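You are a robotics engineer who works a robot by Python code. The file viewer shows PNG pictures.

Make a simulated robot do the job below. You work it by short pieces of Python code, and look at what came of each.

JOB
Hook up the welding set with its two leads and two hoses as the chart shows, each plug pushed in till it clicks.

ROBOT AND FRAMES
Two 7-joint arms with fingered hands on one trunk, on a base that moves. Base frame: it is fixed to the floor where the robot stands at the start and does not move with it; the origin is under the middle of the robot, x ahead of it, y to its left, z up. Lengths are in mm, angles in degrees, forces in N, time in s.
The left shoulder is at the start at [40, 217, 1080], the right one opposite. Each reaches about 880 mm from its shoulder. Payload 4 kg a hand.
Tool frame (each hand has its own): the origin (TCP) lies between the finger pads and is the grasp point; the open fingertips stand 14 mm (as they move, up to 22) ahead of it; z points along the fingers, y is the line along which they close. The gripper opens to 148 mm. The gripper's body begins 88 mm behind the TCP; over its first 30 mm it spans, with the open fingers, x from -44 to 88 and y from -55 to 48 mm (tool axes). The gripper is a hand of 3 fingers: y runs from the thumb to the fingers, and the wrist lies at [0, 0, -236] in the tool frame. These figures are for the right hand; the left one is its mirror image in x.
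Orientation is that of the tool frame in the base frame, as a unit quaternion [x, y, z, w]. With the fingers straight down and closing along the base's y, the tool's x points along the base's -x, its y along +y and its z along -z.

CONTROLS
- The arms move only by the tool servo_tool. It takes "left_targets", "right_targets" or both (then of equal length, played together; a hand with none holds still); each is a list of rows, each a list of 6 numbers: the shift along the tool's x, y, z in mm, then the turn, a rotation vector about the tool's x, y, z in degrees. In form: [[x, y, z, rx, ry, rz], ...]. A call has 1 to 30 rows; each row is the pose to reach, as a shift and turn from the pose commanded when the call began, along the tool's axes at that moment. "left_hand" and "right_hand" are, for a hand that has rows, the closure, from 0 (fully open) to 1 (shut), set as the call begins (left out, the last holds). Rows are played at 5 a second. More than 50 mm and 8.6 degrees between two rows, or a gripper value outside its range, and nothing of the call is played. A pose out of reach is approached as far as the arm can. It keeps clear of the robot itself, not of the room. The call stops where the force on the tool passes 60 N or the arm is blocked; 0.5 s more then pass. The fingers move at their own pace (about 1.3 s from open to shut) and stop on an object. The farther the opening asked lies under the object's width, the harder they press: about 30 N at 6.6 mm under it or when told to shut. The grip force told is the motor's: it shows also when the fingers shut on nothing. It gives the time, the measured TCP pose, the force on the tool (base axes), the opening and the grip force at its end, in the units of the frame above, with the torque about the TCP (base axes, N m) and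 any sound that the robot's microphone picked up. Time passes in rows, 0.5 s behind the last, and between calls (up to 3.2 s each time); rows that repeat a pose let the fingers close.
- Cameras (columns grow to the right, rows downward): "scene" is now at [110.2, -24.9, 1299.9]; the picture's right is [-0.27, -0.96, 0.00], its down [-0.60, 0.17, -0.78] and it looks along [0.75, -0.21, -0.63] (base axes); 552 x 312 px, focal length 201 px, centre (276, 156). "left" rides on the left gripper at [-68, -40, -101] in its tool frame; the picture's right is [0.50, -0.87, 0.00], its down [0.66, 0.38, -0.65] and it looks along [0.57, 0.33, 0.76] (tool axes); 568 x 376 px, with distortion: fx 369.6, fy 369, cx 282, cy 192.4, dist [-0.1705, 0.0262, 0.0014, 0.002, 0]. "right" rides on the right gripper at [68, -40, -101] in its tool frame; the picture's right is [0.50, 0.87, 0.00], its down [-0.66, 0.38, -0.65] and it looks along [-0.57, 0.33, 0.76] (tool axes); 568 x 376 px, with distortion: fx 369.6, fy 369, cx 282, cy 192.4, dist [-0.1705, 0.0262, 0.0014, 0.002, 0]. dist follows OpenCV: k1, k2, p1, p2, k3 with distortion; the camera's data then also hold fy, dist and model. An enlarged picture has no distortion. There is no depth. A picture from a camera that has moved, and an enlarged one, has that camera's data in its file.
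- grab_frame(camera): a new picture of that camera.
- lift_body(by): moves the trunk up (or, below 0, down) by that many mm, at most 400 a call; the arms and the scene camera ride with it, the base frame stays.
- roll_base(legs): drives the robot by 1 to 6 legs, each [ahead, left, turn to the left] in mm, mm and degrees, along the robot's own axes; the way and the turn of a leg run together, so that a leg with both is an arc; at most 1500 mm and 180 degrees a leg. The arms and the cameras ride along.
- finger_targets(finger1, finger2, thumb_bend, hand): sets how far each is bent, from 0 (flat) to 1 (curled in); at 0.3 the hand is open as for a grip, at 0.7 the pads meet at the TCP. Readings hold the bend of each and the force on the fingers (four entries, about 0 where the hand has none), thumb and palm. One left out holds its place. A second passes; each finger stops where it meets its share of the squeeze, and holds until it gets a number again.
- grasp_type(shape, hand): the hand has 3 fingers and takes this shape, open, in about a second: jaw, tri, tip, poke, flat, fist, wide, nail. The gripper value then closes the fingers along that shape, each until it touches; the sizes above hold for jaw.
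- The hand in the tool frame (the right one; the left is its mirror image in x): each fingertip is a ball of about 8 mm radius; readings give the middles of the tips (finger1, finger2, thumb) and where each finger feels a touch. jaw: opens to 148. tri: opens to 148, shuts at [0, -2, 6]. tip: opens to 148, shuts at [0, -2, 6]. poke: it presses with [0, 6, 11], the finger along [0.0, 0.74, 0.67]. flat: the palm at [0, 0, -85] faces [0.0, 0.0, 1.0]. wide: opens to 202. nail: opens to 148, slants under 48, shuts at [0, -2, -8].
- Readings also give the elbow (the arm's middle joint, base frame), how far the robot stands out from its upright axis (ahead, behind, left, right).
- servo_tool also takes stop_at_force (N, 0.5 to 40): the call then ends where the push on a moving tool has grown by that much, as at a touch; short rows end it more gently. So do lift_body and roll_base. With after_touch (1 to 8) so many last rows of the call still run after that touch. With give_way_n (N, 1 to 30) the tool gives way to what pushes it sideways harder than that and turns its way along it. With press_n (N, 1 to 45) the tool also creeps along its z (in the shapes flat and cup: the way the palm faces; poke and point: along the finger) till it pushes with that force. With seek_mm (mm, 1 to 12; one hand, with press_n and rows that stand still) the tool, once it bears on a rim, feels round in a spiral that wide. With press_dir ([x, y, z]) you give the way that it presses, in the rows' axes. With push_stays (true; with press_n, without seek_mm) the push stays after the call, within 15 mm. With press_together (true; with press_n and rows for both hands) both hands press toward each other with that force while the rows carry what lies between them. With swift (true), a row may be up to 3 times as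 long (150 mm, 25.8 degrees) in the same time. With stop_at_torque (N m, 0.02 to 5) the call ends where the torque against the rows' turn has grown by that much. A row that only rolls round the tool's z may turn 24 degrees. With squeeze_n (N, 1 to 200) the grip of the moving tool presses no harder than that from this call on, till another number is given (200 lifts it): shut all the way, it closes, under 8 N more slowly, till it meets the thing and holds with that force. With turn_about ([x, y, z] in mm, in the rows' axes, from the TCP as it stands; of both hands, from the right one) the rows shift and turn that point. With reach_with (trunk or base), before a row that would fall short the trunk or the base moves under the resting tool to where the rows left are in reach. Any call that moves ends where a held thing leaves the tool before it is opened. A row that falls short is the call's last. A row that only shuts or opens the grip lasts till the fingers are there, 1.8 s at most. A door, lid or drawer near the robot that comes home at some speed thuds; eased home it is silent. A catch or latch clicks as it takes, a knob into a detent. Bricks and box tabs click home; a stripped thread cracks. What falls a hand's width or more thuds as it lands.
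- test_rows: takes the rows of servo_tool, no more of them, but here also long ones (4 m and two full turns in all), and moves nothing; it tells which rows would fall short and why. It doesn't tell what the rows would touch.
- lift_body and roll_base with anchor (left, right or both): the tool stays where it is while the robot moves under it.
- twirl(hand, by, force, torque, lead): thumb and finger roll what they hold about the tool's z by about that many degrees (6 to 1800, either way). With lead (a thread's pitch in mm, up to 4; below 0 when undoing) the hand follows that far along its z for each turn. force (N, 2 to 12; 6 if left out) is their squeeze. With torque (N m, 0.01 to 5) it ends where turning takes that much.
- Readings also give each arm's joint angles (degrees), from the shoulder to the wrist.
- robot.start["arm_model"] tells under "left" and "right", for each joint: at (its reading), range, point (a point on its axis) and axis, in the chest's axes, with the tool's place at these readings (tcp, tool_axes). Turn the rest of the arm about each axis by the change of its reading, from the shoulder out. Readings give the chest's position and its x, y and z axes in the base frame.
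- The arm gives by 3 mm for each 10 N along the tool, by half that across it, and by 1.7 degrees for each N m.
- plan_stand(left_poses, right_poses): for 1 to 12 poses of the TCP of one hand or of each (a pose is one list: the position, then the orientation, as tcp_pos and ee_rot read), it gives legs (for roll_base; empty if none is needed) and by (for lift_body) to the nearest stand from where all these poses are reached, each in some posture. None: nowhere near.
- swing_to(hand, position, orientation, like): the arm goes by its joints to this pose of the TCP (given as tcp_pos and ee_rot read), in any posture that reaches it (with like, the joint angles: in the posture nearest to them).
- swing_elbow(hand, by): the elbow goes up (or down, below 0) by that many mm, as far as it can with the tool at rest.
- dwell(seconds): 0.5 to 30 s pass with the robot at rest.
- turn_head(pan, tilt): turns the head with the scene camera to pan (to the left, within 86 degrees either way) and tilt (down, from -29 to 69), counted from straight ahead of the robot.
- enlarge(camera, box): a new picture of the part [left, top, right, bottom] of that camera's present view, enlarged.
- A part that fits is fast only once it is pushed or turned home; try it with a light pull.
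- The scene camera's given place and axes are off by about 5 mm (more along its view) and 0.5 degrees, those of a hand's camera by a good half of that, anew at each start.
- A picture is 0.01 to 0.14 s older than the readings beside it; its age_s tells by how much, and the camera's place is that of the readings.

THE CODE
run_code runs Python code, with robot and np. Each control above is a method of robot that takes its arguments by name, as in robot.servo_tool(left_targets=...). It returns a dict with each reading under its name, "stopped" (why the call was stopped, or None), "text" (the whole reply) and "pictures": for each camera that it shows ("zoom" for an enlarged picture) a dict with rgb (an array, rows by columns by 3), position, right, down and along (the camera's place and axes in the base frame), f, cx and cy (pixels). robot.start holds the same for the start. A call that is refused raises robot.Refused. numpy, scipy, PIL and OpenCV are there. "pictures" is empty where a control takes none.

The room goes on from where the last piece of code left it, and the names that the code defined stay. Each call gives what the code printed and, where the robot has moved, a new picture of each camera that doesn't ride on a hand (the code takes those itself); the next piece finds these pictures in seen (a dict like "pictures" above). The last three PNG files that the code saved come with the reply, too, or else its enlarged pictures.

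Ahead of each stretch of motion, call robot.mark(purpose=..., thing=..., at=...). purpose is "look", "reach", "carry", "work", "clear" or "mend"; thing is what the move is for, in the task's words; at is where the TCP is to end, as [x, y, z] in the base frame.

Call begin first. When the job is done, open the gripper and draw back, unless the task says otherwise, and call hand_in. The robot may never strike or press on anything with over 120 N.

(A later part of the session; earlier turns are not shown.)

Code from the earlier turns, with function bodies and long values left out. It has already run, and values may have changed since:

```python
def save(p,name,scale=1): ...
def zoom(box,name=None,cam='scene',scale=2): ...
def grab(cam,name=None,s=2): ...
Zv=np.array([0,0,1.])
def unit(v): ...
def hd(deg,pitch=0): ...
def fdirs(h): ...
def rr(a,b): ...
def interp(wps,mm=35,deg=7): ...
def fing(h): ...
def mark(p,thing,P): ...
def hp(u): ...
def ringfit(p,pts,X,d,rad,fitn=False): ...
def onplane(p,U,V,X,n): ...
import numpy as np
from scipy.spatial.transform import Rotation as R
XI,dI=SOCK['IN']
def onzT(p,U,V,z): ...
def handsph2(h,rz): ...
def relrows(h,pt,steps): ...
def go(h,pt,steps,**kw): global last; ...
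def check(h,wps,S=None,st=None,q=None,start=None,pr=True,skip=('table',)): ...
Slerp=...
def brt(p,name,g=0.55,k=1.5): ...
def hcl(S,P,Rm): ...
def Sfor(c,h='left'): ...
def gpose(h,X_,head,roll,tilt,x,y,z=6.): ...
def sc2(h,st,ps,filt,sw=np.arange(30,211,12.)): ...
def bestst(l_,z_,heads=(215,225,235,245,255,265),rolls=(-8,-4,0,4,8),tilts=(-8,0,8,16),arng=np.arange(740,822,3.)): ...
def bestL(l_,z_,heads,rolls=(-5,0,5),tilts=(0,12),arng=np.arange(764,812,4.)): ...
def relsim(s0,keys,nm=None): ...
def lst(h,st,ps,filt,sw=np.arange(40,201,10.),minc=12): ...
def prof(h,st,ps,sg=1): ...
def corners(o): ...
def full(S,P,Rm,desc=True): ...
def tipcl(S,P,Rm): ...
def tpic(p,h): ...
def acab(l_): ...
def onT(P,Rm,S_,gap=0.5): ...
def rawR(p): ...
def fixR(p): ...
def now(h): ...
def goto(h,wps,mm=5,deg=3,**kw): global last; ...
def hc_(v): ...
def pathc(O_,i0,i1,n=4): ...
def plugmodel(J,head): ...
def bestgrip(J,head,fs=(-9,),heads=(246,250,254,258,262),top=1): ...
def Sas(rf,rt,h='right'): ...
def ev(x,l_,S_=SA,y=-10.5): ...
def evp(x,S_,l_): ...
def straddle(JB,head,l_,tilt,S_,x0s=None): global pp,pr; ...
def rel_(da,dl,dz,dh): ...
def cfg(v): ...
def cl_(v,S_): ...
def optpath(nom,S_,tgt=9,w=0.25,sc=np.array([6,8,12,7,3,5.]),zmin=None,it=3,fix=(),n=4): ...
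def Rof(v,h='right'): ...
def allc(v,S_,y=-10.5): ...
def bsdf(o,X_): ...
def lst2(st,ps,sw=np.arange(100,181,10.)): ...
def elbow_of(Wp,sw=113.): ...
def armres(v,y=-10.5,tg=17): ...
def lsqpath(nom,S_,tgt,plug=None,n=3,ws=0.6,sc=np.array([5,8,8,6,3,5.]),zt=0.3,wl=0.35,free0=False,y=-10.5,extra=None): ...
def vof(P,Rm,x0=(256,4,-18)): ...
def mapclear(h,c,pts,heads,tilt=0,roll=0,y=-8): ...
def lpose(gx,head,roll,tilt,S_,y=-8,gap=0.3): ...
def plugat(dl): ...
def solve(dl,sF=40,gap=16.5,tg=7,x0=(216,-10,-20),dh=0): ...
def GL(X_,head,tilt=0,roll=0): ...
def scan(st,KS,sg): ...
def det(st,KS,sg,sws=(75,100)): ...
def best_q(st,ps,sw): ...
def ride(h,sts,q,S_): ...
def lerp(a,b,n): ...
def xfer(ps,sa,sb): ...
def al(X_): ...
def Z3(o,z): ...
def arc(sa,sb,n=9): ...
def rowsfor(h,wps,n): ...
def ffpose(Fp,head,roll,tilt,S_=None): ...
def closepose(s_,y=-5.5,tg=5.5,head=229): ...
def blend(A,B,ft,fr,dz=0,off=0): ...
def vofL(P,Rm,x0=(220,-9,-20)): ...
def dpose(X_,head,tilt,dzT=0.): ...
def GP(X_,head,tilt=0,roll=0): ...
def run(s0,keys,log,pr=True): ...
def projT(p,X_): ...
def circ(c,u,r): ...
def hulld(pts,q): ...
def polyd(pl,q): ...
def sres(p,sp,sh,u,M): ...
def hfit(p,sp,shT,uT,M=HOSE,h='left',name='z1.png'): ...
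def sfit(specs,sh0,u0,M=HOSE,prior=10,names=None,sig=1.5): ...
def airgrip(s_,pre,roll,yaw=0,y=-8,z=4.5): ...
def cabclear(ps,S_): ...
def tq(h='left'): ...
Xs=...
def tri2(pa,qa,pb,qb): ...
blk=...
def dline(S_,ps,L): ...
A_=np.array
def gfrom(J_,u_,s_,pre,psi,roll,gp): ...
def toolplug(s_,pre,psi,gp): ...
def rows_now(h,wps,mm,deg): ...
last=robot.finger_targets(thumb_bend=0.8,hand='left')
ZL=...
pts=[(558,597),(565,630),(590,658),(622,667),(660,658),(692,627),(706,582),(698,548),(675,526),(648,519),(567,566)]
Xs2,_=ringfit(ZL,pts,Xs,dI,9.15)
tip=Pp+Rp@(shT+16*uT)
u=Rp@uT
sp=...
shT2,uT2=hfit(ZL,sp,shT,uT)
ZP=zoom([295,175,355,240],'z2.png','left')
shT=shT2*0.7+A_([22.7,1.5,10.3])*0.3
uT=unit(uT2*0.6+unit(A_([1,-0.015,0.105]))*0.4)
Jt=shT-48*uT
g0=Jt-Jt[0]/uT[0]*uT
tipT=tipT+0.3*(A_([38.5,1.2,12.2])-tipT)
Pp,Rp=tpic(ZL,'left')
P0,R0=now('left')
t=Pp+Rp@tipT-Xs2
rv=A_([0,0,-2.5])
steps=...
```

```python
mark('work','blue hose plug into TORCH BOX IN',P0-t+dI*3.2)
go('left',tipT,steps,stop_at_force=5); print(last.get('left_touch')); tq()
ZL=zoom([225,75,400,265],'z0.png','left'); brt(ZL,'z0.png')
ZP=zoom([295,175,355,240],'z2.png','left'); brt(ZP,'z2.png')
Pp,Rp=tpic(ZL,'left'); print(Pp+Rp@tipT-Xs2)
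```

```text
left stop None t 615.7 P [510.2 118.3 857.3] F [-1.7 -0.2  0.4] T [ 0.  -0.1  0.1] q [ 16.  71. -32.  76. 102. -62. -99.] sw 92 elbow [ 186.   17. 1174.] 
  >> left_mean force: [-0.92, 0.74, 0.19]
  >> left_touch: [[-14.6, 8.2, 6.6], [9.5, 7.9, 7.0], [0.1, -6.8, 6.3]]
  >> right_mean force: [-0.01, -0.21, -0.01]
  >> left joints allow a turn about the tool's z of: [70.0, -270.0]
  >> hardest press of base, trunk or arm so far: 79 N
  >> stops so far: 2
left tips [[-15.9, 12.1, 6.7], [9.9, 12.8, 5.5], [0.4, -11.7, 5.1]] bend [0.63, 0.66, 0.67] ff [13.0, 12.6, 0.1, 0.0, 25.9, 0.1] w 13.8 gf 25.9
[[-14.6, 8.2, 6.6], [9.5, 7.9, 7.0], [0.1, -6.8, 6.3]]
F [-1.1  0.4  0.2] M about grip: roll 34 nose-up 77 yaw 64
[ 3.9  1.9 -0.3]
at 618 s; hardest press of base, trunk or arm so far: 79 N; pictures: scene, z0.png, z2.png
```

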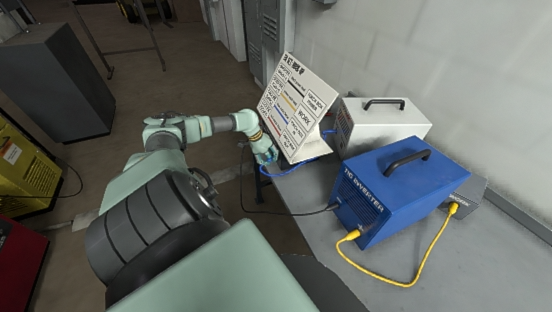

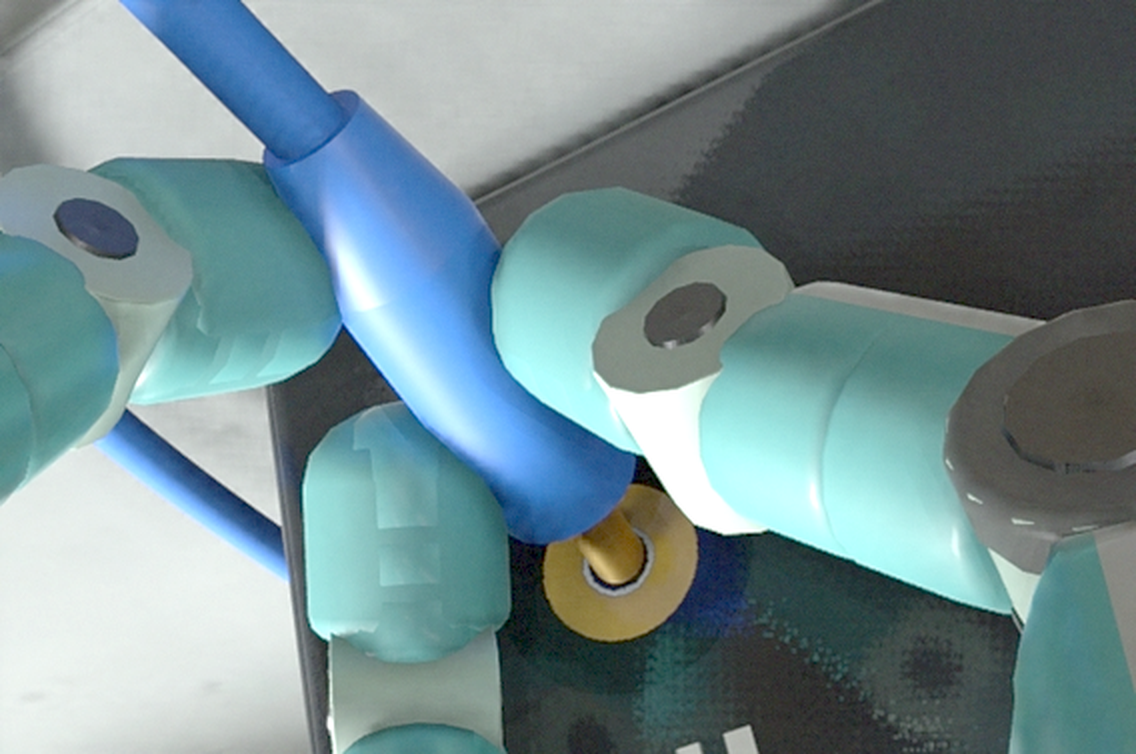

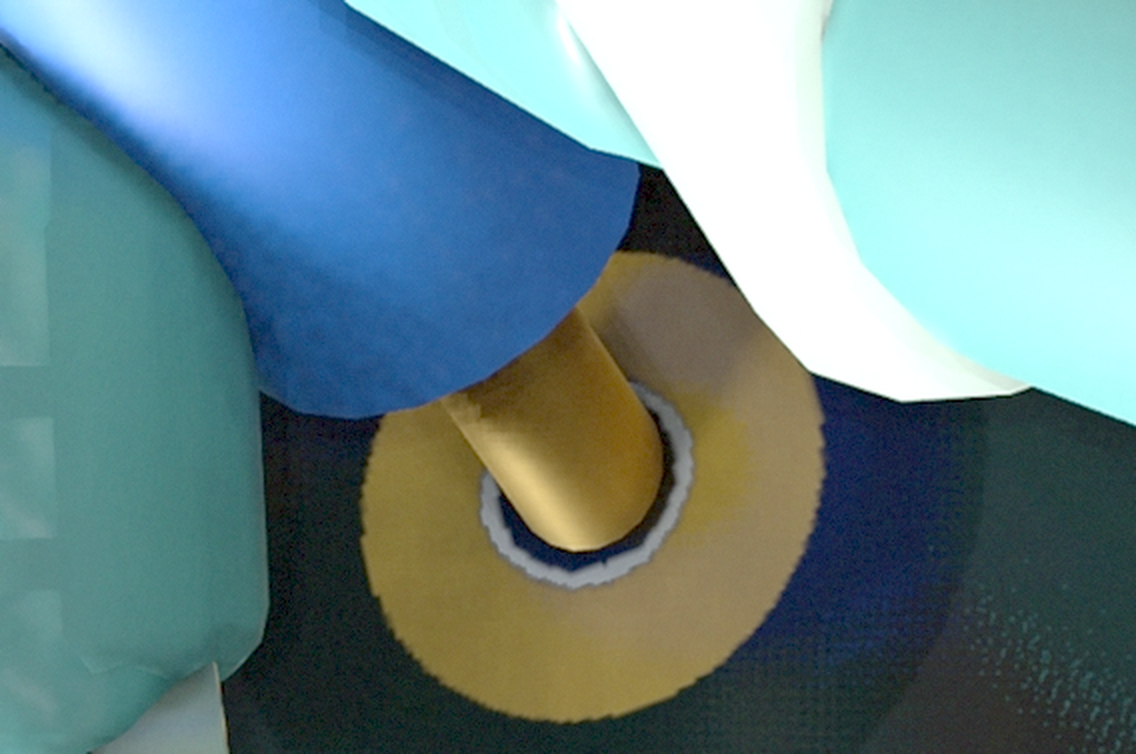

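```python
lf=np.cross(Zv,dI)
def stp(da,dz,lean,dl=0,yaw=0): return (dI*da+Zv*dz+lf*dl, -lf*lean+Zv*yaw)
gt=g0-A_([0,0,2.4])
steps=[stp(0.7,-0.6,1),stp(1.6,-1.0,2),stp(2.5,-0.3,3),stp(3.4,1.2,4),stp(3.9,3.2,4.5),stp(4.4,5.5,5),stp(4.4,5.5,5),stp(4.4,5.5,5)]
print(np.round(relrows('left',gt,steps[-1:]),1))
go('left',gt,steps,stop_at_force=10); print(last.get('left_touch')); tq()
ZL=zoom([225,75,400,265],'z0.png','left'); brt(ZL,'z0.png')
ZP=zoom([295,175,355,240],'z2.png','left'); brt(ZP,'z2.png')
```

```text
[[ 5.5  0.  -3.5  0.   5.   0.1]]
left stop None t 620.6 P [515.7 119.3 861.6] F [ 0.4  0.4 -0.6] T [-0. -0.  0.] q [  11.   72.  -29.   78.  104.  -54. -104.] sw 95 elbow [ 175.   19. 1180.] 
  >> left_mean force: [-0.2, 0.07, -0.02]
  >> right_mean force: [0.16, 0.14, -0.22]
  >> left joints allow a turn about the tool's z of: [70.0, -280.0]
  >> hardest press of base, trunk or arm so far: 79 N
  >> stops so far: 2
left tips [[-14.6, 9.0, 5.7], [9.6, 6.0, 6.3], [0.3, 13.5, -11.2]] bend [0.65, 0.68, 0.9] ff [0.0, 0.0, 0.1, 0.0, 0.1, 0.0] w 8.0 gf 0.0
None
F [-0.2  0.  -0. ] M about grip: roll -1 nose-up 5 yaw 22
at 622 s; hardest press of base, trunk or arm so far: 79 N; pictures: scene, z0.png, z2.png
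```

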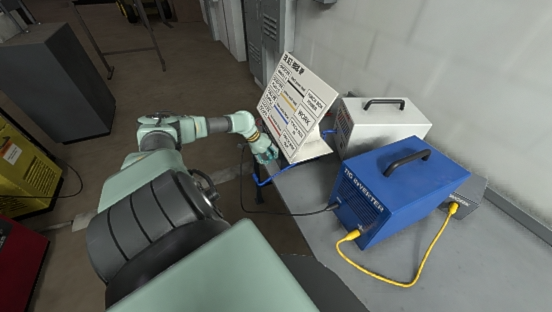

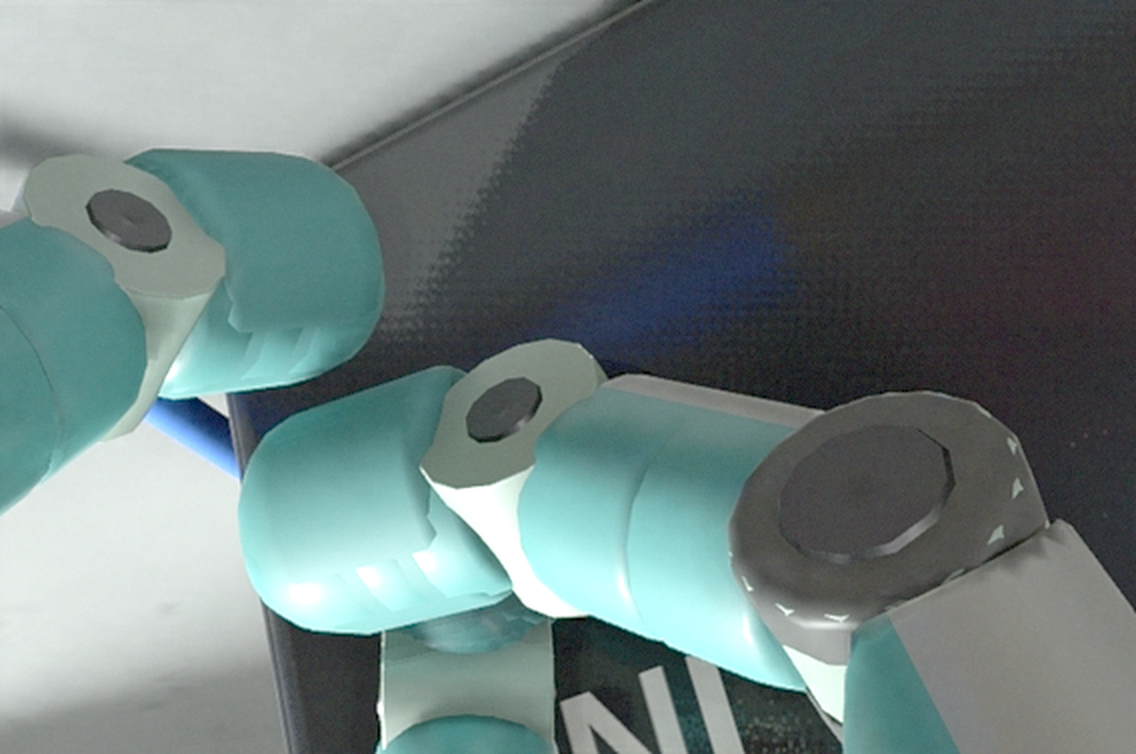

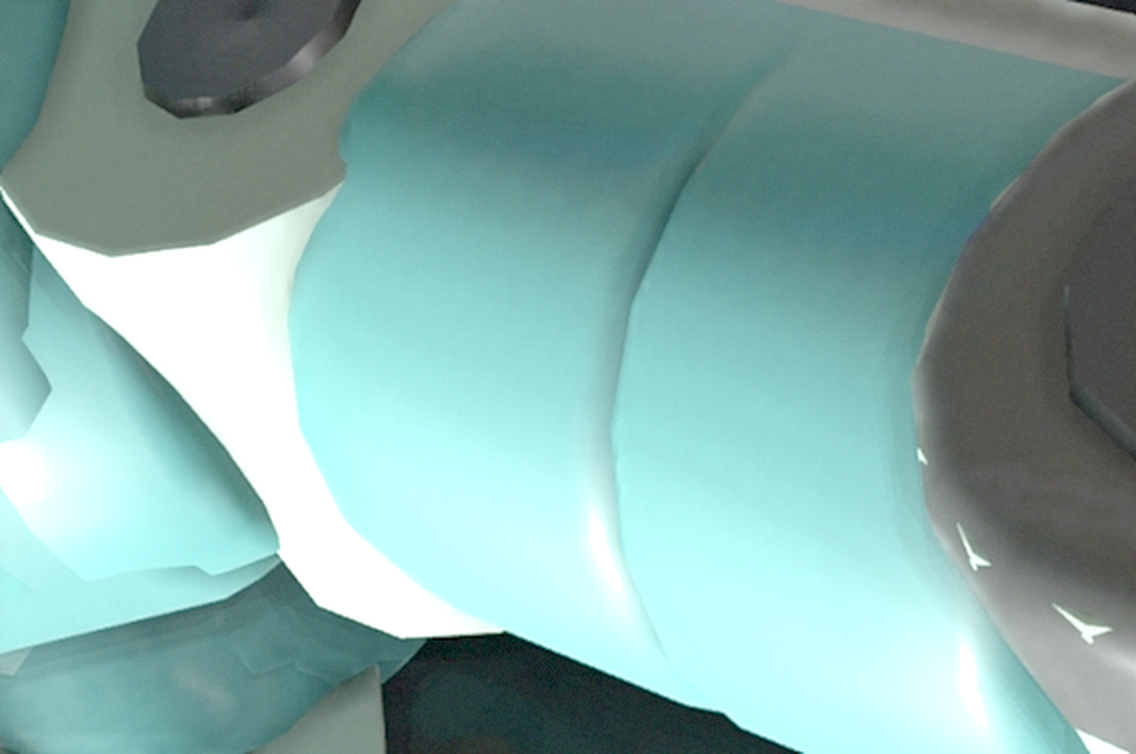

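```python
zoom([220,130,340,230],'z0.png')
pl=grab('left'); save(pl,'z2.png',2)
print(last['text'][:900])
```

```text
time_s: 620.6
left_tcp_pos: [526.5, -54.2, 861.6]
left_ee_rot: [0.956, -0.188, 0.221, 0.048]
left_contact_force: [0.5, 0.2, -0.6]
left_mean force: [-0.2, 0.07, -0.02]
left_torque: [-0.01, 0.0, 0.02]
left_grip_width: 8.0
left_grip_force: 0.0
left_shape: fingers
left_bend: [0.65, 0.68, 0.9]
left_finger forces: [0.0, 0.0, 0.1, 0.0, 0.1, 0.0]
left_fingertips: [[-14.6, 9.0, 5.7], [9.6, 6.0, 6.3], [0.3, 13.5, -11.2]]
left_joint angles: [11.2, 72.5, -29.0, 77.7, 103.6, -54.1, -103.9]
left_elbow: [171.5, -38.6, 1179.5]
right_tcp_pos: [185.9, -1039.8, 949.3]
right_ee_rot: [0.906, -0.417, -0.067, -0.026]
right_contact_force: [0.3, -0.8, 0.1]
right_mean force: [0.16, 0.14, -0.22]
right_torque: [-0.04, -0.01, 0.03]
right_grip_width: 0.0
right_grip_force: 30.1
right_shape: jaw
right_bend: [0.71, 0.71, 0.71]
right_finger forces: [0.0, 0.0, 0.0, 0.0, 0.0, 0.1]
right_fingertips: [[5.1, 2.4, 6.1], [-3.4,
at 622 s; hardest press of base, trunk or arm so far: 79 N; pictures: z0.png, z2.png
```

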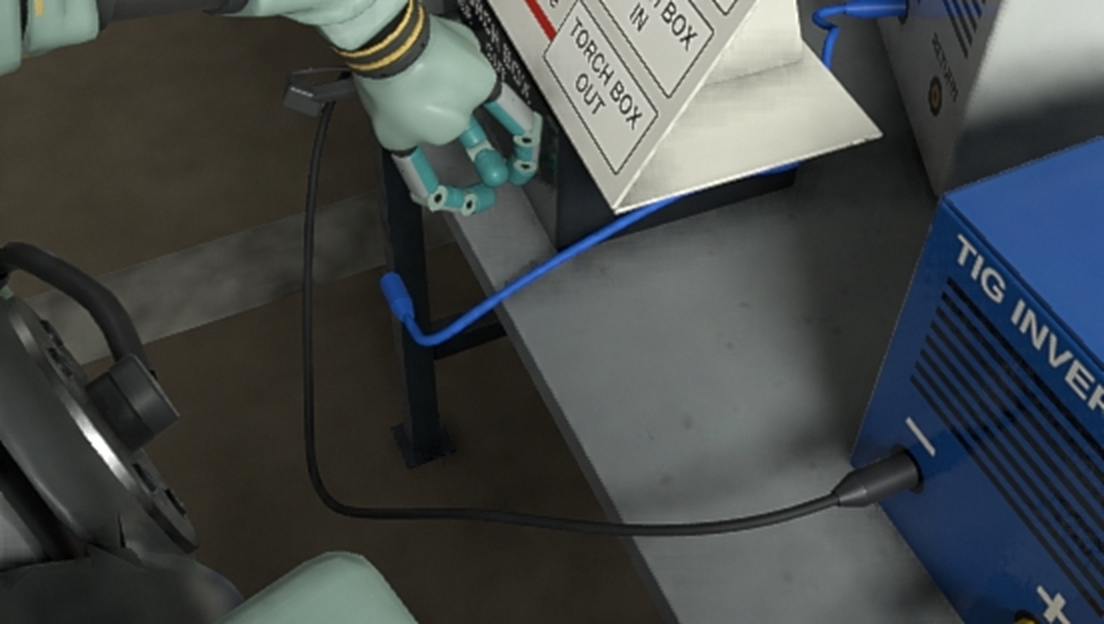

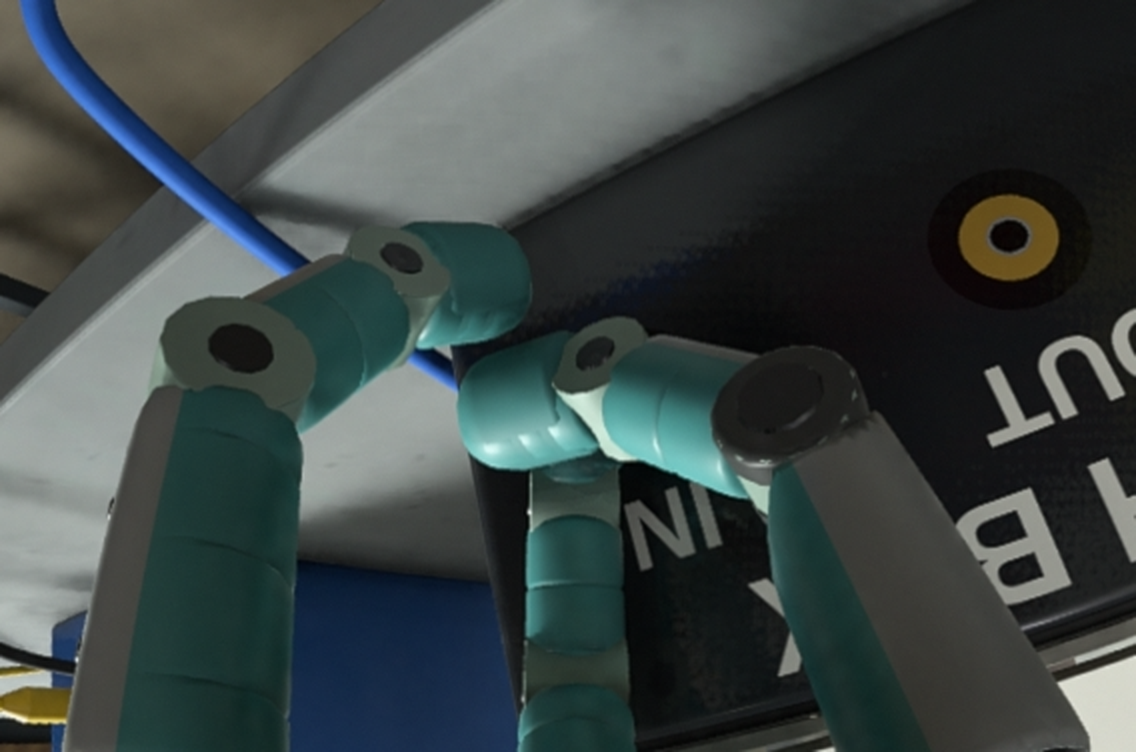

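```python
ZS=zoom([250,163,288,189],'z0.png'); brt(ZS,'z0.png'); ZL=zoom([0,0,200,150],'z2.png','left')
```

```text
at 622 s; hardest press of base, trunk or arm so far: 79 N; pictures: z0.png, z2.png
```

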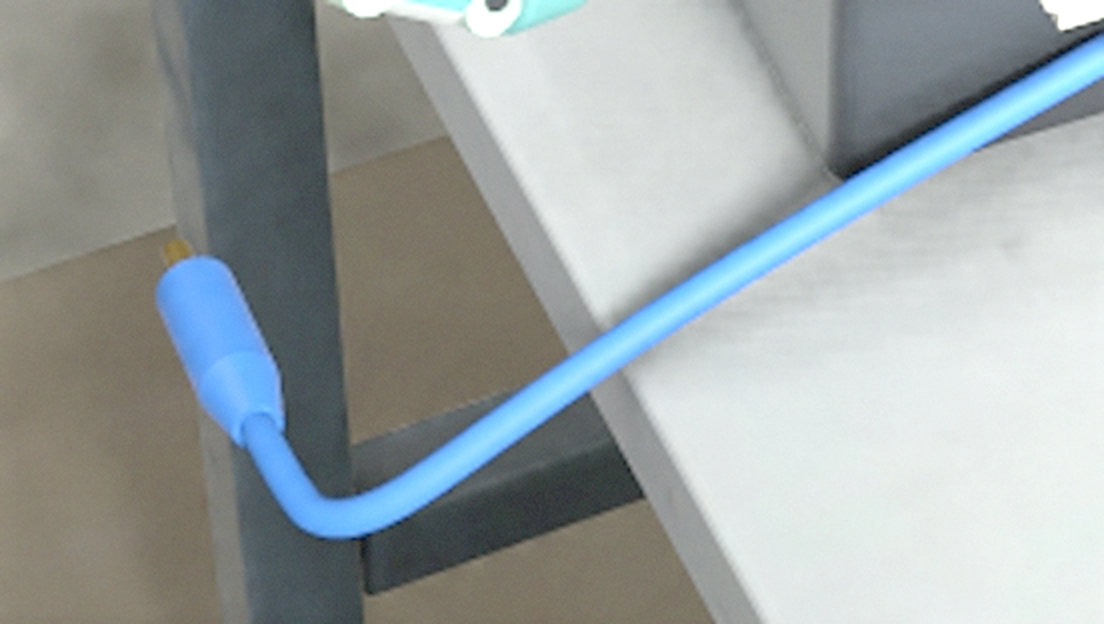

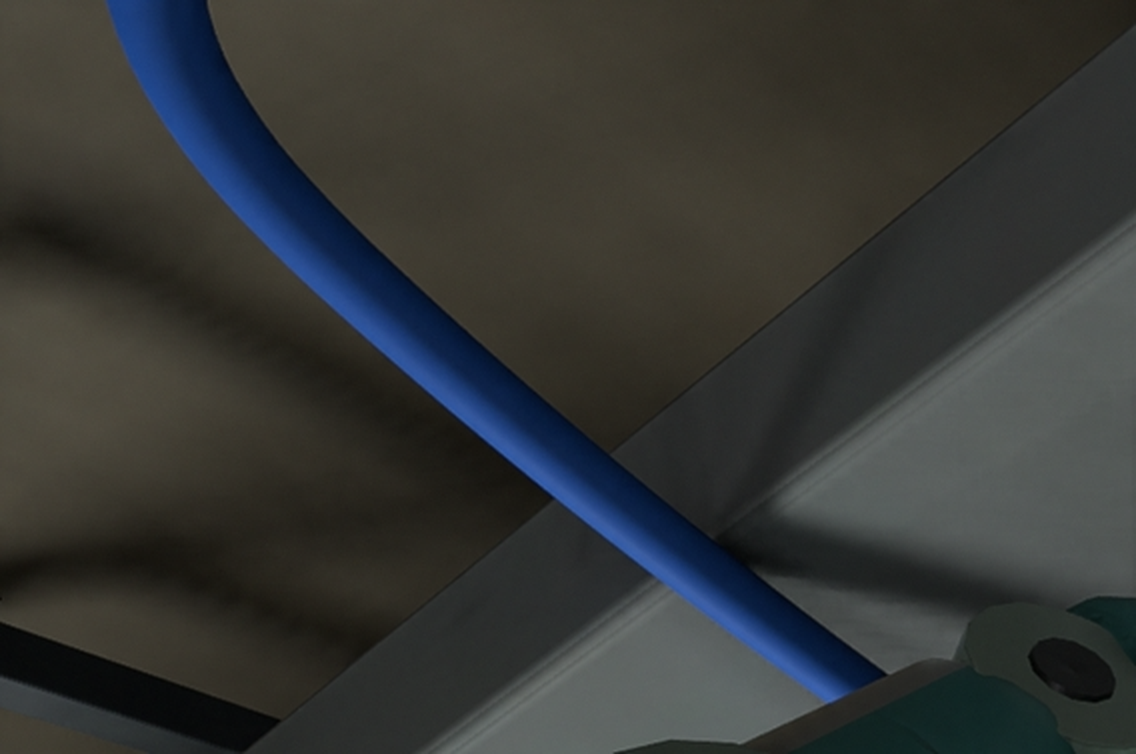

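```python
cs=[(620,345),(520,412),(430,478),(380,508),(335,520),(305,508),(280,468),(256,425)]
cl=[(680,560),(470,400),(300,250),(210,140),(158,10)]
csd=np.vstack([np.linspace(a,b,25) for a,b in zip(cs[:-1],cs[1:])])
for q in cl:
    r_=[tri2(ZL,q,ZS,k) for k in csd]; i=int(np.argmin([e for _,e in r_])); print(q,csd[i].round(0),r_[i][0].round(1),round(r_[i][1],2))
spS=dict(body=[(156,295),(163,274),(185,259),(212,255),(232,272),(255,320),(280,375),(285,425),(234,438),(198,393),(176,343)],ring=[(203,378),(230,355),(262,352)],rear=[(232,420),(255,404),(279,411)],pin=[(161,250),(170,240),(186,241),(195,255)])
for z0 in (775,785):
    Jq=onzT(ZS,257,425,z0); print('J',Jq.round(1))
    for pt in (-10,-20):
        Sq=onzT(ZS,194,285,z0+48*np.sin(np.radians(pt))); print('  ',Sq.round(1),hp(unit(Sq-Jq)),np.linalg.norm(Sq-Jq).round(1))
shB,uB=sfit([(ZS,spS)],Sq,unit(Sq-Jq),names=['z1.png']); print(shB-48*uB,hp(uB))
```

```text
(680, 560) [612. 351.] [489.1  52.6 806.8] 0.25
(470, 400) [509. 420.] [467.7  51.1 799.1] 0.2
(300, 250) [434. 475.] [452.4  50.4 791.7] 0.2
(210, 140) [388. 503.] [444.   51.8 786.4] 0.18
(158, 10) [350. 516.] [437.7  56.1 780.5] 0.12
J [430.7  87.  775. ]
   [433.1 130.6 766.7] (86.7, -10.8) 44.5
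   [434.9 137.1 758.6] (85.2, -18.1) 52.9
J [428.6  79.4 785. ]
   [431.  122.5 776.7] (86.7, -10.9) 44.0
   [432.7 129.  768.6] (85.2, -18.3) 52.4
res px [-1, 1, 0, 2, 0, 0, 0, 1, 0, -1, -2, 1, 0, -1, 0, 3, 1, 2, 1, 2, 0] sd [1.5, 5.6, 6.9, 0.3, 0.6]
[431.1  87.4 774.1] (86.4, -15.5)
at 622 s; hardest press of base, trunk or arm so far: 79 N; pictures: z1.png
```

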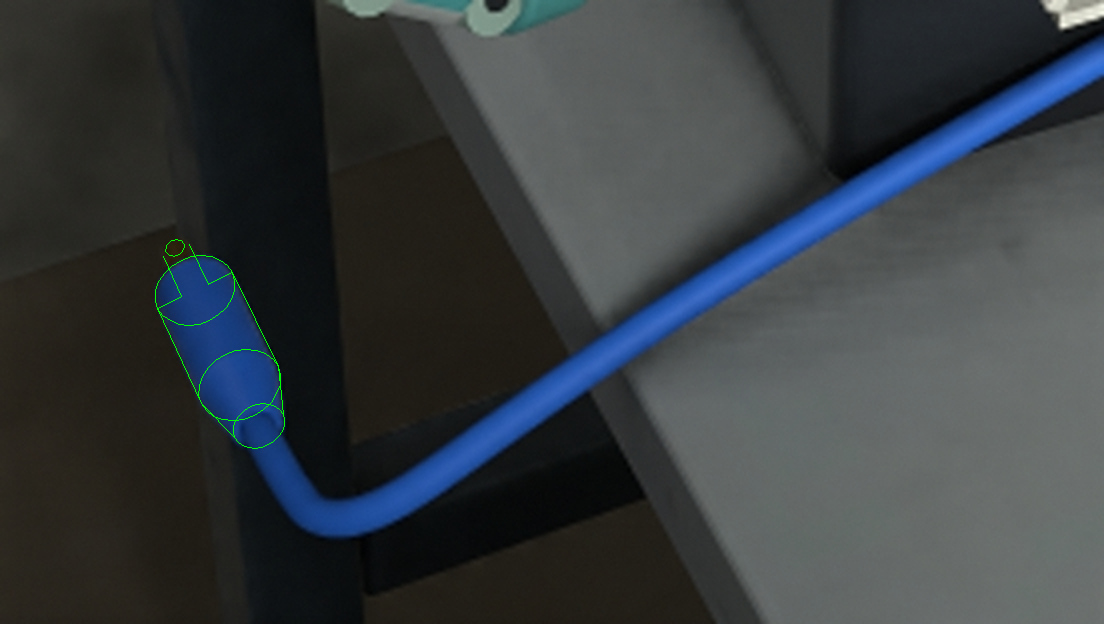

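```python
JB=A_([431.5,90,771.]); uB=hd(86.4,-15.5)
def Sfing(r1,r2,rt,h='left'):
    S_=handsph2(h,{k:(r_,6.) for k,r_ in zip(fdirs(h),(r1,r2,rt))}).copy(); S_[[4,11,18],3]+=2; return S_
SO=Sfing(11.8,8.2,41)
P0,R0=now('left')
for roll in (-12,-6,0):
    G=gfrom(JB,uB,17.5,15,6,roll,[0.,-16.5,7.3]); pre=(G[0]-G[1][:,2]*27,G[1])
    mid=(A_([470,118,852.]),Slerp([0,1],R.from_matrix([R0,G[1]]))(0.4).as_matrix())
    back=(P0-dI*14+A_([0,0,2.]),Slerp([0,1],R.from_matrix([R0,G[1]]))(0.05).as_matrix())
    wps=[back,mid,pre,G]; print(roll,G[0].round(1),G[1][:,2].round(2),round(rr(R0,G[1])))
    o=check('left',wps,S=SO,skip=(),start=(P0-dI*4,R0))
    print(min(dline(SO,p,blk) for p in interp([(P0,R0)]+wps,15,15)),[float(dline(SO,p,np.array([JB-35*uB,JB+64*uB]))[0]) for p in interp([pre,G],7,15)])
```

```text
-12 [447.2 105.1 776.8] [ 0.2 -0.  -1. ] 88
check {'err': 0.1, 'arm': (113.3, 'board', 12, 20), 'hand': (22.0, 'table', 11, 20), 'marg': 60} [ 12.  68. -39.  73.  96. -59. -11.] sw 100
(np.float64(23.2), 16) [19.6, 15.9, 13.8, 13.4]
-6 [448.1 104.6 775.3] [ 0.1 -0.  -1. ] 87
check {'err': 0.2, 'arm': (92.7, 'board', 12, 20), 'hand': (15.4, 'table', 11, 20), 'marg': 60} [ 17.  66. -40.  70.  95. -69.  -8.] sw 96
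(np.float64(25.5), 16) [19.6, 15.9, 13.8, 13.4]
0 [448.8 104.1 773.6] [-0. -0. -1.] 87
check {'err': 0.3, 'arm': (71.2, 'board', 12, 20), 'hand': (8.8, 'table', 11, 20), 'marg': 60} [ 22.  63. -41.  67.  94. -78.  -6.] sw 91
(np.float64(28.0), 16) [19.6, 15.9, 13.8, 13.4]
at 622 s; hardest press of base, trunk or arm so far: 79 N; pictures: none, as the robot has not moved
```

```python
G=gfrom(JB,uB,17.5,15,6,-12,[0.,-16.5,7.3]); pre=(G[0]-G[1][:,2]*14,G[1]); hi=(G[0]-G[1][:,2]*40,Slerp([0,1],R.from_matrix([R0,G[1]]))(0.9).as_matrix())
mid=(A_([470,118,852.]),Slerp([0,1],R.from_matrix([R0,G[1]]))(0.4).as_matrix()); back=(P0-dI*14+A_([0,0,2.]),Slerp([0,1],R.from_matrix([R0,G[1]]))(0.05).as_matrix())
mark('mend','blue hose plug (slipped, hanging)',G[0])
last=robot.finger_targets(finger1=0.68,finger2=0.70,thumb_bend=0.52,hand='left'); fing('left')
goto('left',[back,mid,hi,pre],mm=11,deg=7,hold=3,squeeze_n=20)
ZL=zoom([200,40,370,230],'z0.png','left')
```

```text
left tips [[-10.6, 5.8, 5.8], [8.1, 4.1, 6.3], [-0.8, -40.6, 6.4]] bend [0.68, 0.7, 0.52] ff [0.1, 0.0, 0.0, 0.0, 0.0, 0.0] w 33.1 gf 0.1
left stop None t 627.6 P [443.4 108.3 790.2] F [ 0.1 -0.1  0.6] T [ 0. -0.  0.] q [ 12.  71. -38.  76.  98. -59. -10.] sw 102 elbow [ 175.   15. 1163.] 
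  >> left_mean force: [0.04, 0.35, -0.29]
  >> right_mean force: [0.04, 0.08, -0.16]
  >> left joints allow a turn about the tool's z of: [160.0, -180.0]
  >> hardest press of base, trunk or arm so far: 79 N
  >> stops so far: 2
left tips [[-10.6, 5.8, 5.8], [8.1, 4.1, 6.3], [-0.8, -40.6, 6.4]] bend [0.68, 0.7, 0.52] ff [0.0, 0.0, 0.0, 0.1, 0.0, 0.1] w 33.6 gf 0.0
at 628 s; hardest press of base, trunk or arm so far: 79 N; pictures: scene, z0.png
```

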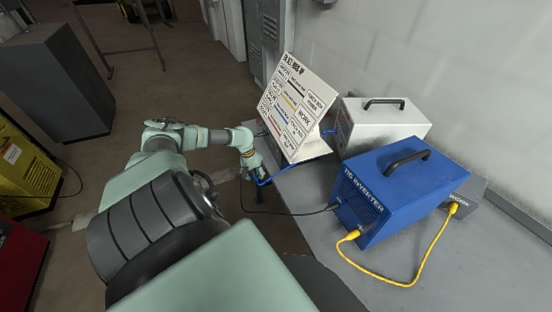

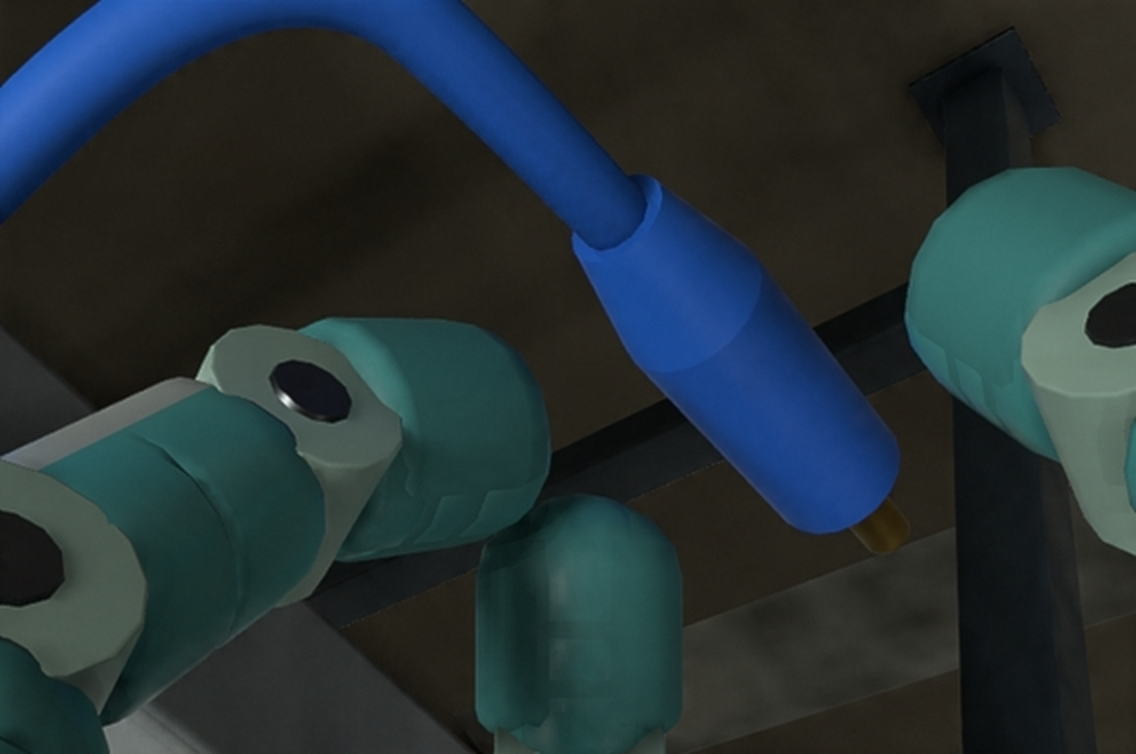

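```python
sp=dict(body=[(572,240),(602,302),(634,364),(710,441),(790,524),(818,533),(855,524),(888,495),(900,462),(893,436),(823,343),(753,251),(700,211),(652,177)],
        rear=[(662,192),(653,224),(622,252),(592,262)],ring=[(762,280),(748,322),(712,358),(665,372)],pin=[(851,528),(872,550),(889,554),(905,542),(909,522),(890,497)])
Pp,Rp=tpic(ZL,'left')
shT1,uT1=hfit(ZL,sp,Rp.T@(JB+48*uB-Pp),Rp.T@uB)
Jt=shT1-48*uT1; print(Jt-Jt[0]/uT1[0]*uT1, -Jt[0]/uT1[0])
uB=Rp@uT1; JB=Pp+Rp@Jt
G=gfrom(JB,uB,17.5,15,6,-12,[0.,-13.5,7.3]); P0,R0=now('left'); print(JB,R0.T@(G[0]-P0),rr(R0,G[1]))
via=(G[0]+G[1]@A_([0,1.5,-5]),G[1])
goto('left',[via,G],mm=4,deg=2,hold=3)
ZL=zoom([200,60,370,250],'z0.png','left')
```

```text
res px [0, -1, 1, 0, 0, 0, 0, 1, 0, -2, -1, -1, 0, 0, 0, -1, 0, -1, 0, 1, 0, 0, 2, 0, 0, 1, 2, 1] sd [0.2, 0.4, 0.5, 0.2, 0.3]
sh [438.9 137.8 753. ] (86.2, -15.0) | tool sh [ 31.4 -17.5  34.7] J [-14.8 -12.8  22.7] yaw 5.8 prelean 14.6
[  0.  -14.3  26.5] 15.40651045352237
[435.8  91.5 765.4] [ 1.9 -1.  19.8] 0.478402008503261
left stop None t 629.5 P [448.4 108.9 770.9] F [ 0.6 -0.8 -0.8] T [ 0.  0. -0.] q [ 12.  68. -39.  72.  96. -58. -13.] sw 100 elbow [ 180.    7. 1149.] 
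  >> left_mean force: [-0.26, 0.39, -0.01]
  >> right_mean force: [0.28, -0.48, -0.21]
  >> left joints allow a turn about the tool's z of: [160.0, -180.0]
  >> hardest press of base, trunk or arm so far: 79 N
  >> stops so far: 2
left tips [[-10.6, 5.8, 5.8], [8.1, 4.1, 6.3], [-0.8, -40.6, 6.4]] bend [0.68, 0.7, 0.52] ff [0.0, 0.0, 0.0, 0.1, 0.1, 0.0] w 33.6 gf 0.1
at 630 s; hardest press of base, trunk or arm so far: 79 N; pictures: scene, z1.png, z0.png
```

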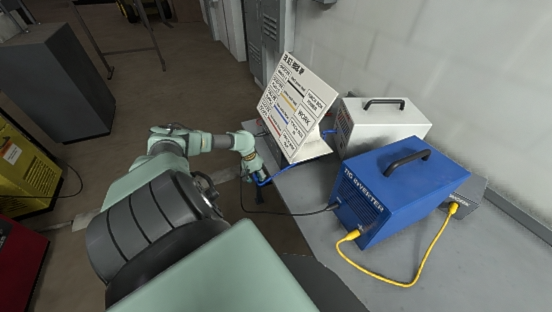

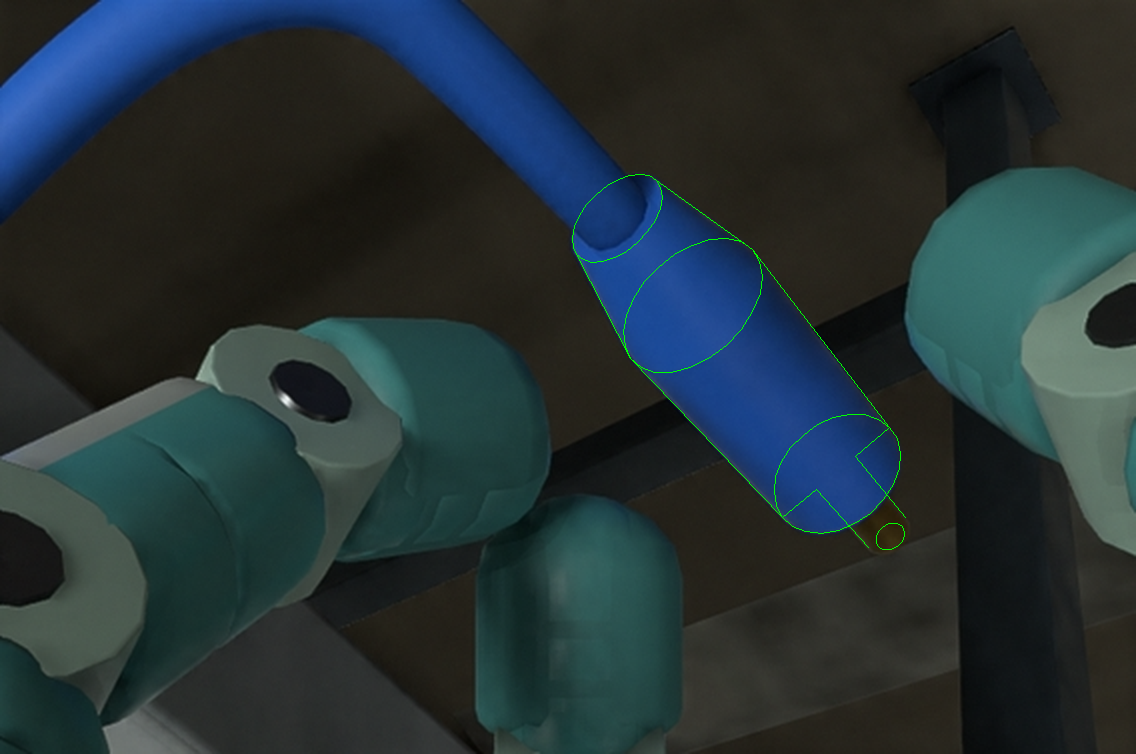

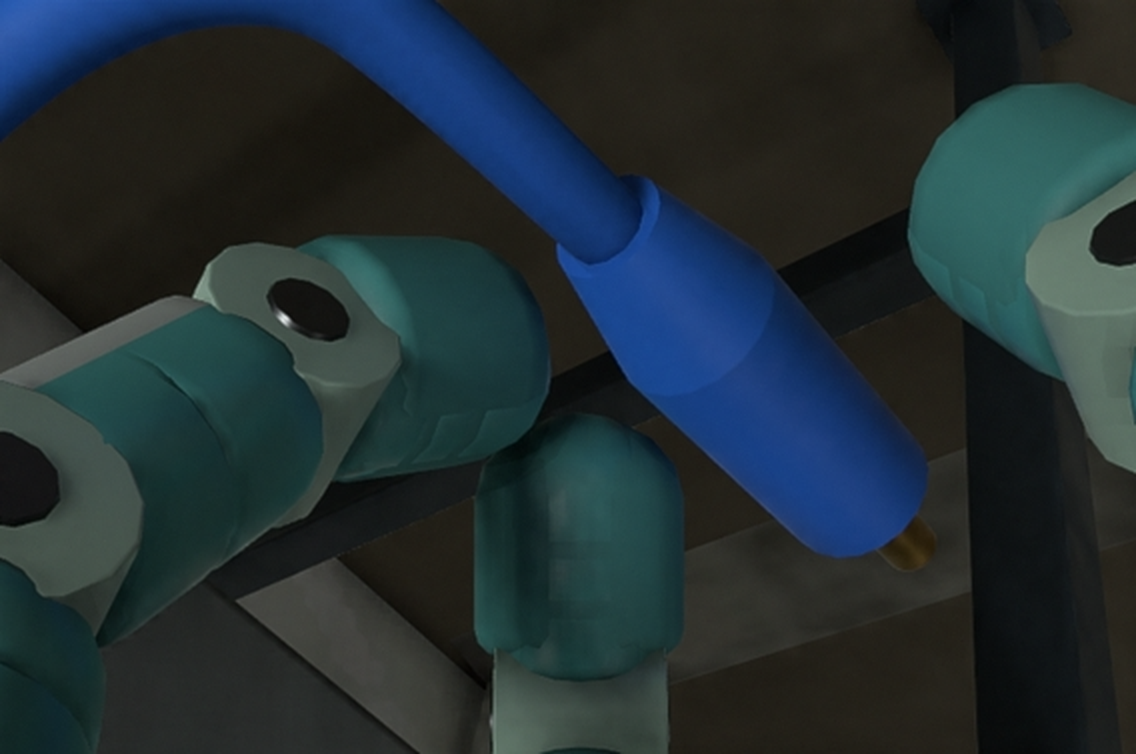

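```python
sp=dict(body=[(556,252),(593,320),(631,385),(720,467),(812,549),(842,557),(880,547),(914,515),(928,480),(921,450),(843,353),(764,260),(705,217),(648,178)],
        rear=[(659,197),(647,235),(613,268),(578,279)],ring=[(775,290),(758,340),(718,381),(665,395)],pin=[(875,550),(894,567),(912,570),(931,558),(935,537),(918,513)])
Pp,Rp=tpic(ZL,'left')
shT1,uT1=hfit(ZL,sp,Rp.T@(JB+48*uB-Pp),Rp.T@uB)
Jt=shT1-48*uT1; print(Jt-Jt[0]/uT1[0]*uT1, -Jt[0]/uT1[0]); print(Rp.T@(JB-Pp), Jt)
```

```text
res px [0, -1, 1, 0, -1, 0, 1, 0, 1, -2, -1, -2, -1, 1, 2, 0, -1, 0, 0, 2, 0, 2, 2, 1, 1, 1, 2, 1] sd [0.2, 0.4, 0.4, 0.2, 0.3]
sh [438.2 138.  753.9] (86.0, -15.0) | tool sh [ 29.2 -17.1  14.9] J [-17.  -12.2   2.5] yaw 6.0 prelean 15.0
[  0.  -14.    7.1] 17.643790898755906
[-17.1 -11.6   3.5] [-17.  -12.2   2.5]
at 630 s; hardest press of base, trunk or arm so far: 79 N; pictures: z1.png
```

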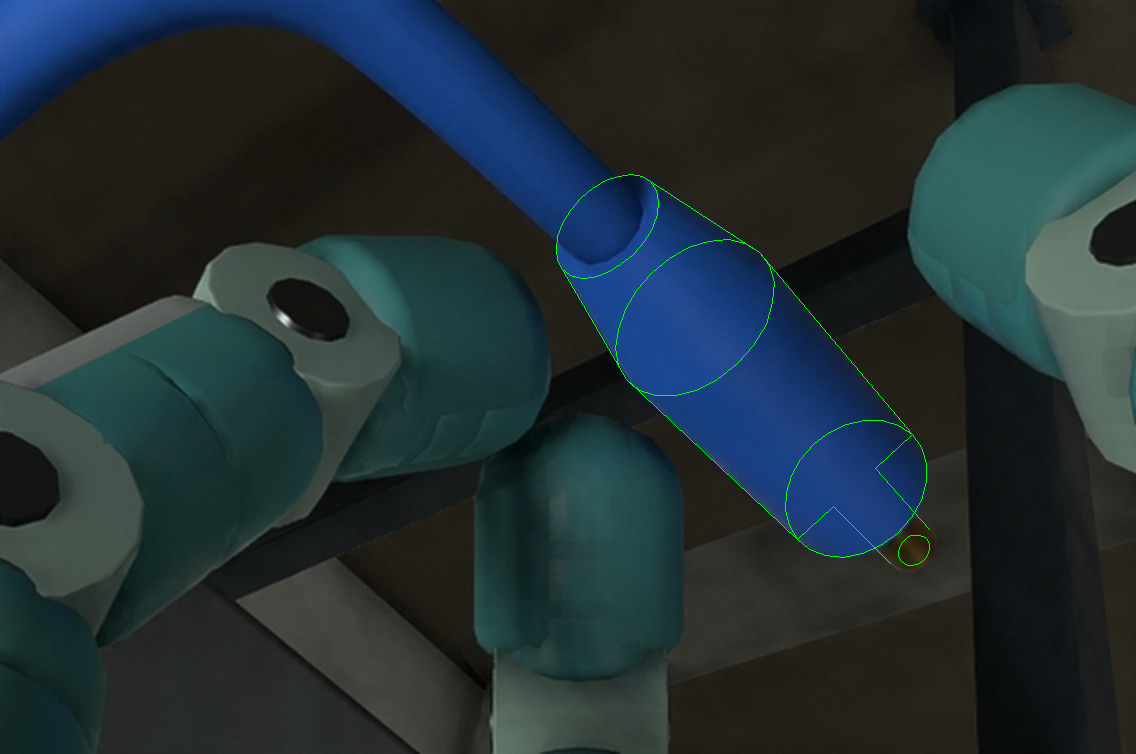

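```python
last=robot.finger_targets(thumb_bend=0.76,hand='left'); fing('left'); print(last.get('left_touch'))
ZL=zoom([200,60,370,250],'z0.png','left')
```

```text
left tips [[-11.0, 8.0, 6.3], [7.0, 8.5, 7.1], [-1.1, -18.2, 9.2]] bend [0.67, 0.68, 0.67] ff [4.8, 7.8, 0.0, 0.0, 12.8, 0.0] w 12.7 gf 12.8
[[-8.3, 1.7, 7.5], [6.6, 3.5, 8.6], [0.6, -13.4, 9.1]]
at 631 s; hardest press of base, trunk or arm so far: 79 N; pictures: scene, z0.png
```

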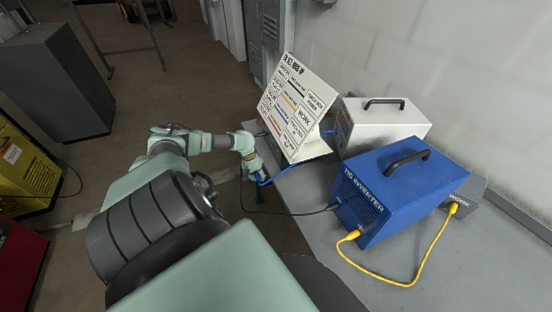

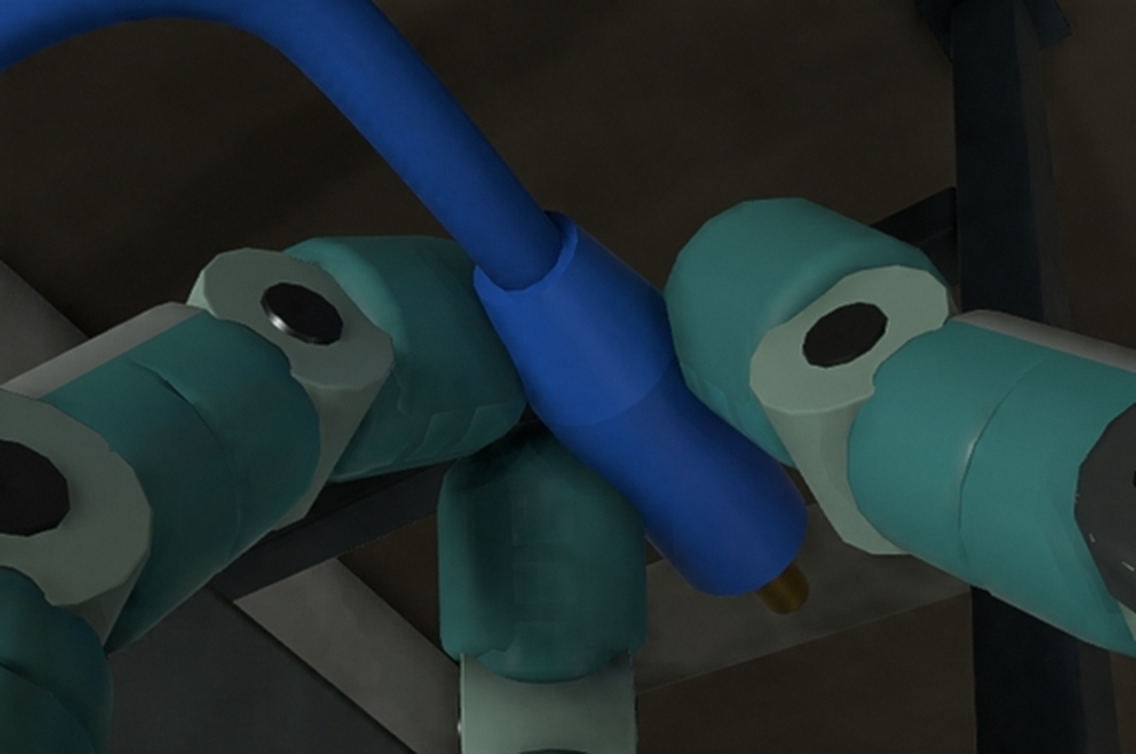

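```python
sp=dict(body=[(473,278),(488,315),(532,410),(575,458),(650,540),(693,585),(722,596),(760,587),(793,558),(806,520),(799,492),(780,463),(662,292),(612,252),(558,212)],
        rear=[(578,235),(566,272),(535,300),(505,306)],ring=[(668,366),(635,405),(590,425)],pin=[(755,593),(773,611),(790,613),(805,602),(808,583),(795,563)])
shT,uT=hfit(ZL,sp,shT1+A_([0,9,1]),uT1)
Jt=shT-48*uT; g0=Jt-Jt[0]/uT[0]*uT; print(g0, -Jt[0]/uT[0]); print(last['text'][:700])
```

```text
res px [1, 0, 1, 0, -1, -2, 1, 1, 0, -1, -2, -1, 0, 0, 1, 0, -1, 0, 1, 0, 0, 0, 1, 2, 1, 1, 0, 0] sd [0.3, 0.4, 0.4, 0.2, 0.2]
sh [451.6 137.1 754.9] (79.1, -13.1) | tool sh [29.8 -3.3 16.8] J [-16.6  -4.3   4.6] yaw -1.2 prelean 14.6
[ 0. -4.  9.] 17.205679092558857
time_s: 630.9
left_tcp_pos: [459.2, -42.0, 770.8]
left_ee_rot: [0.842, 0.53, 0.059, 0.083]
left_contact_force: [-0.9, -0.5, 0.1]
left_mean force: [-0.08, 0.24, 0.22]
left_torque: [0.01, -0.06, 0.0]
left_grip_width: 12.7
left_grip_force: 12.8
left_shape: fingers
left_bend: [0.67, 0.68, 0.67]
left_finger forces: [4.8, 7.8, 0.0, 0.0, 12.8, 0.0]
left_fingertips: [[-11.0, 8.0, 6.3], [7.0, 8.5, 7.1], [-1.1, -18.2, 9.2]]
left_touch: [[-8.3, 1.7, 7.5], [6.6, 3.5, 8.6], [0.6, -13.4, 9.1]]
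left_joint angles: [12.4, 67.9, -38.7, 71.8, 96.1, -58.0, -12.8]
left_elbow: [172.9, -52.2, 1149.2]
right_tcp_pos: [185.9, -1039.9, 949.2]
right_ee_rot: [0.906, -0.417, -0.067, -0.026]
right_contact_force: [0.4, 0.0
at 631 s; hardest press of base, trunk or arm so far: 79 N; pictures: z1.png
```

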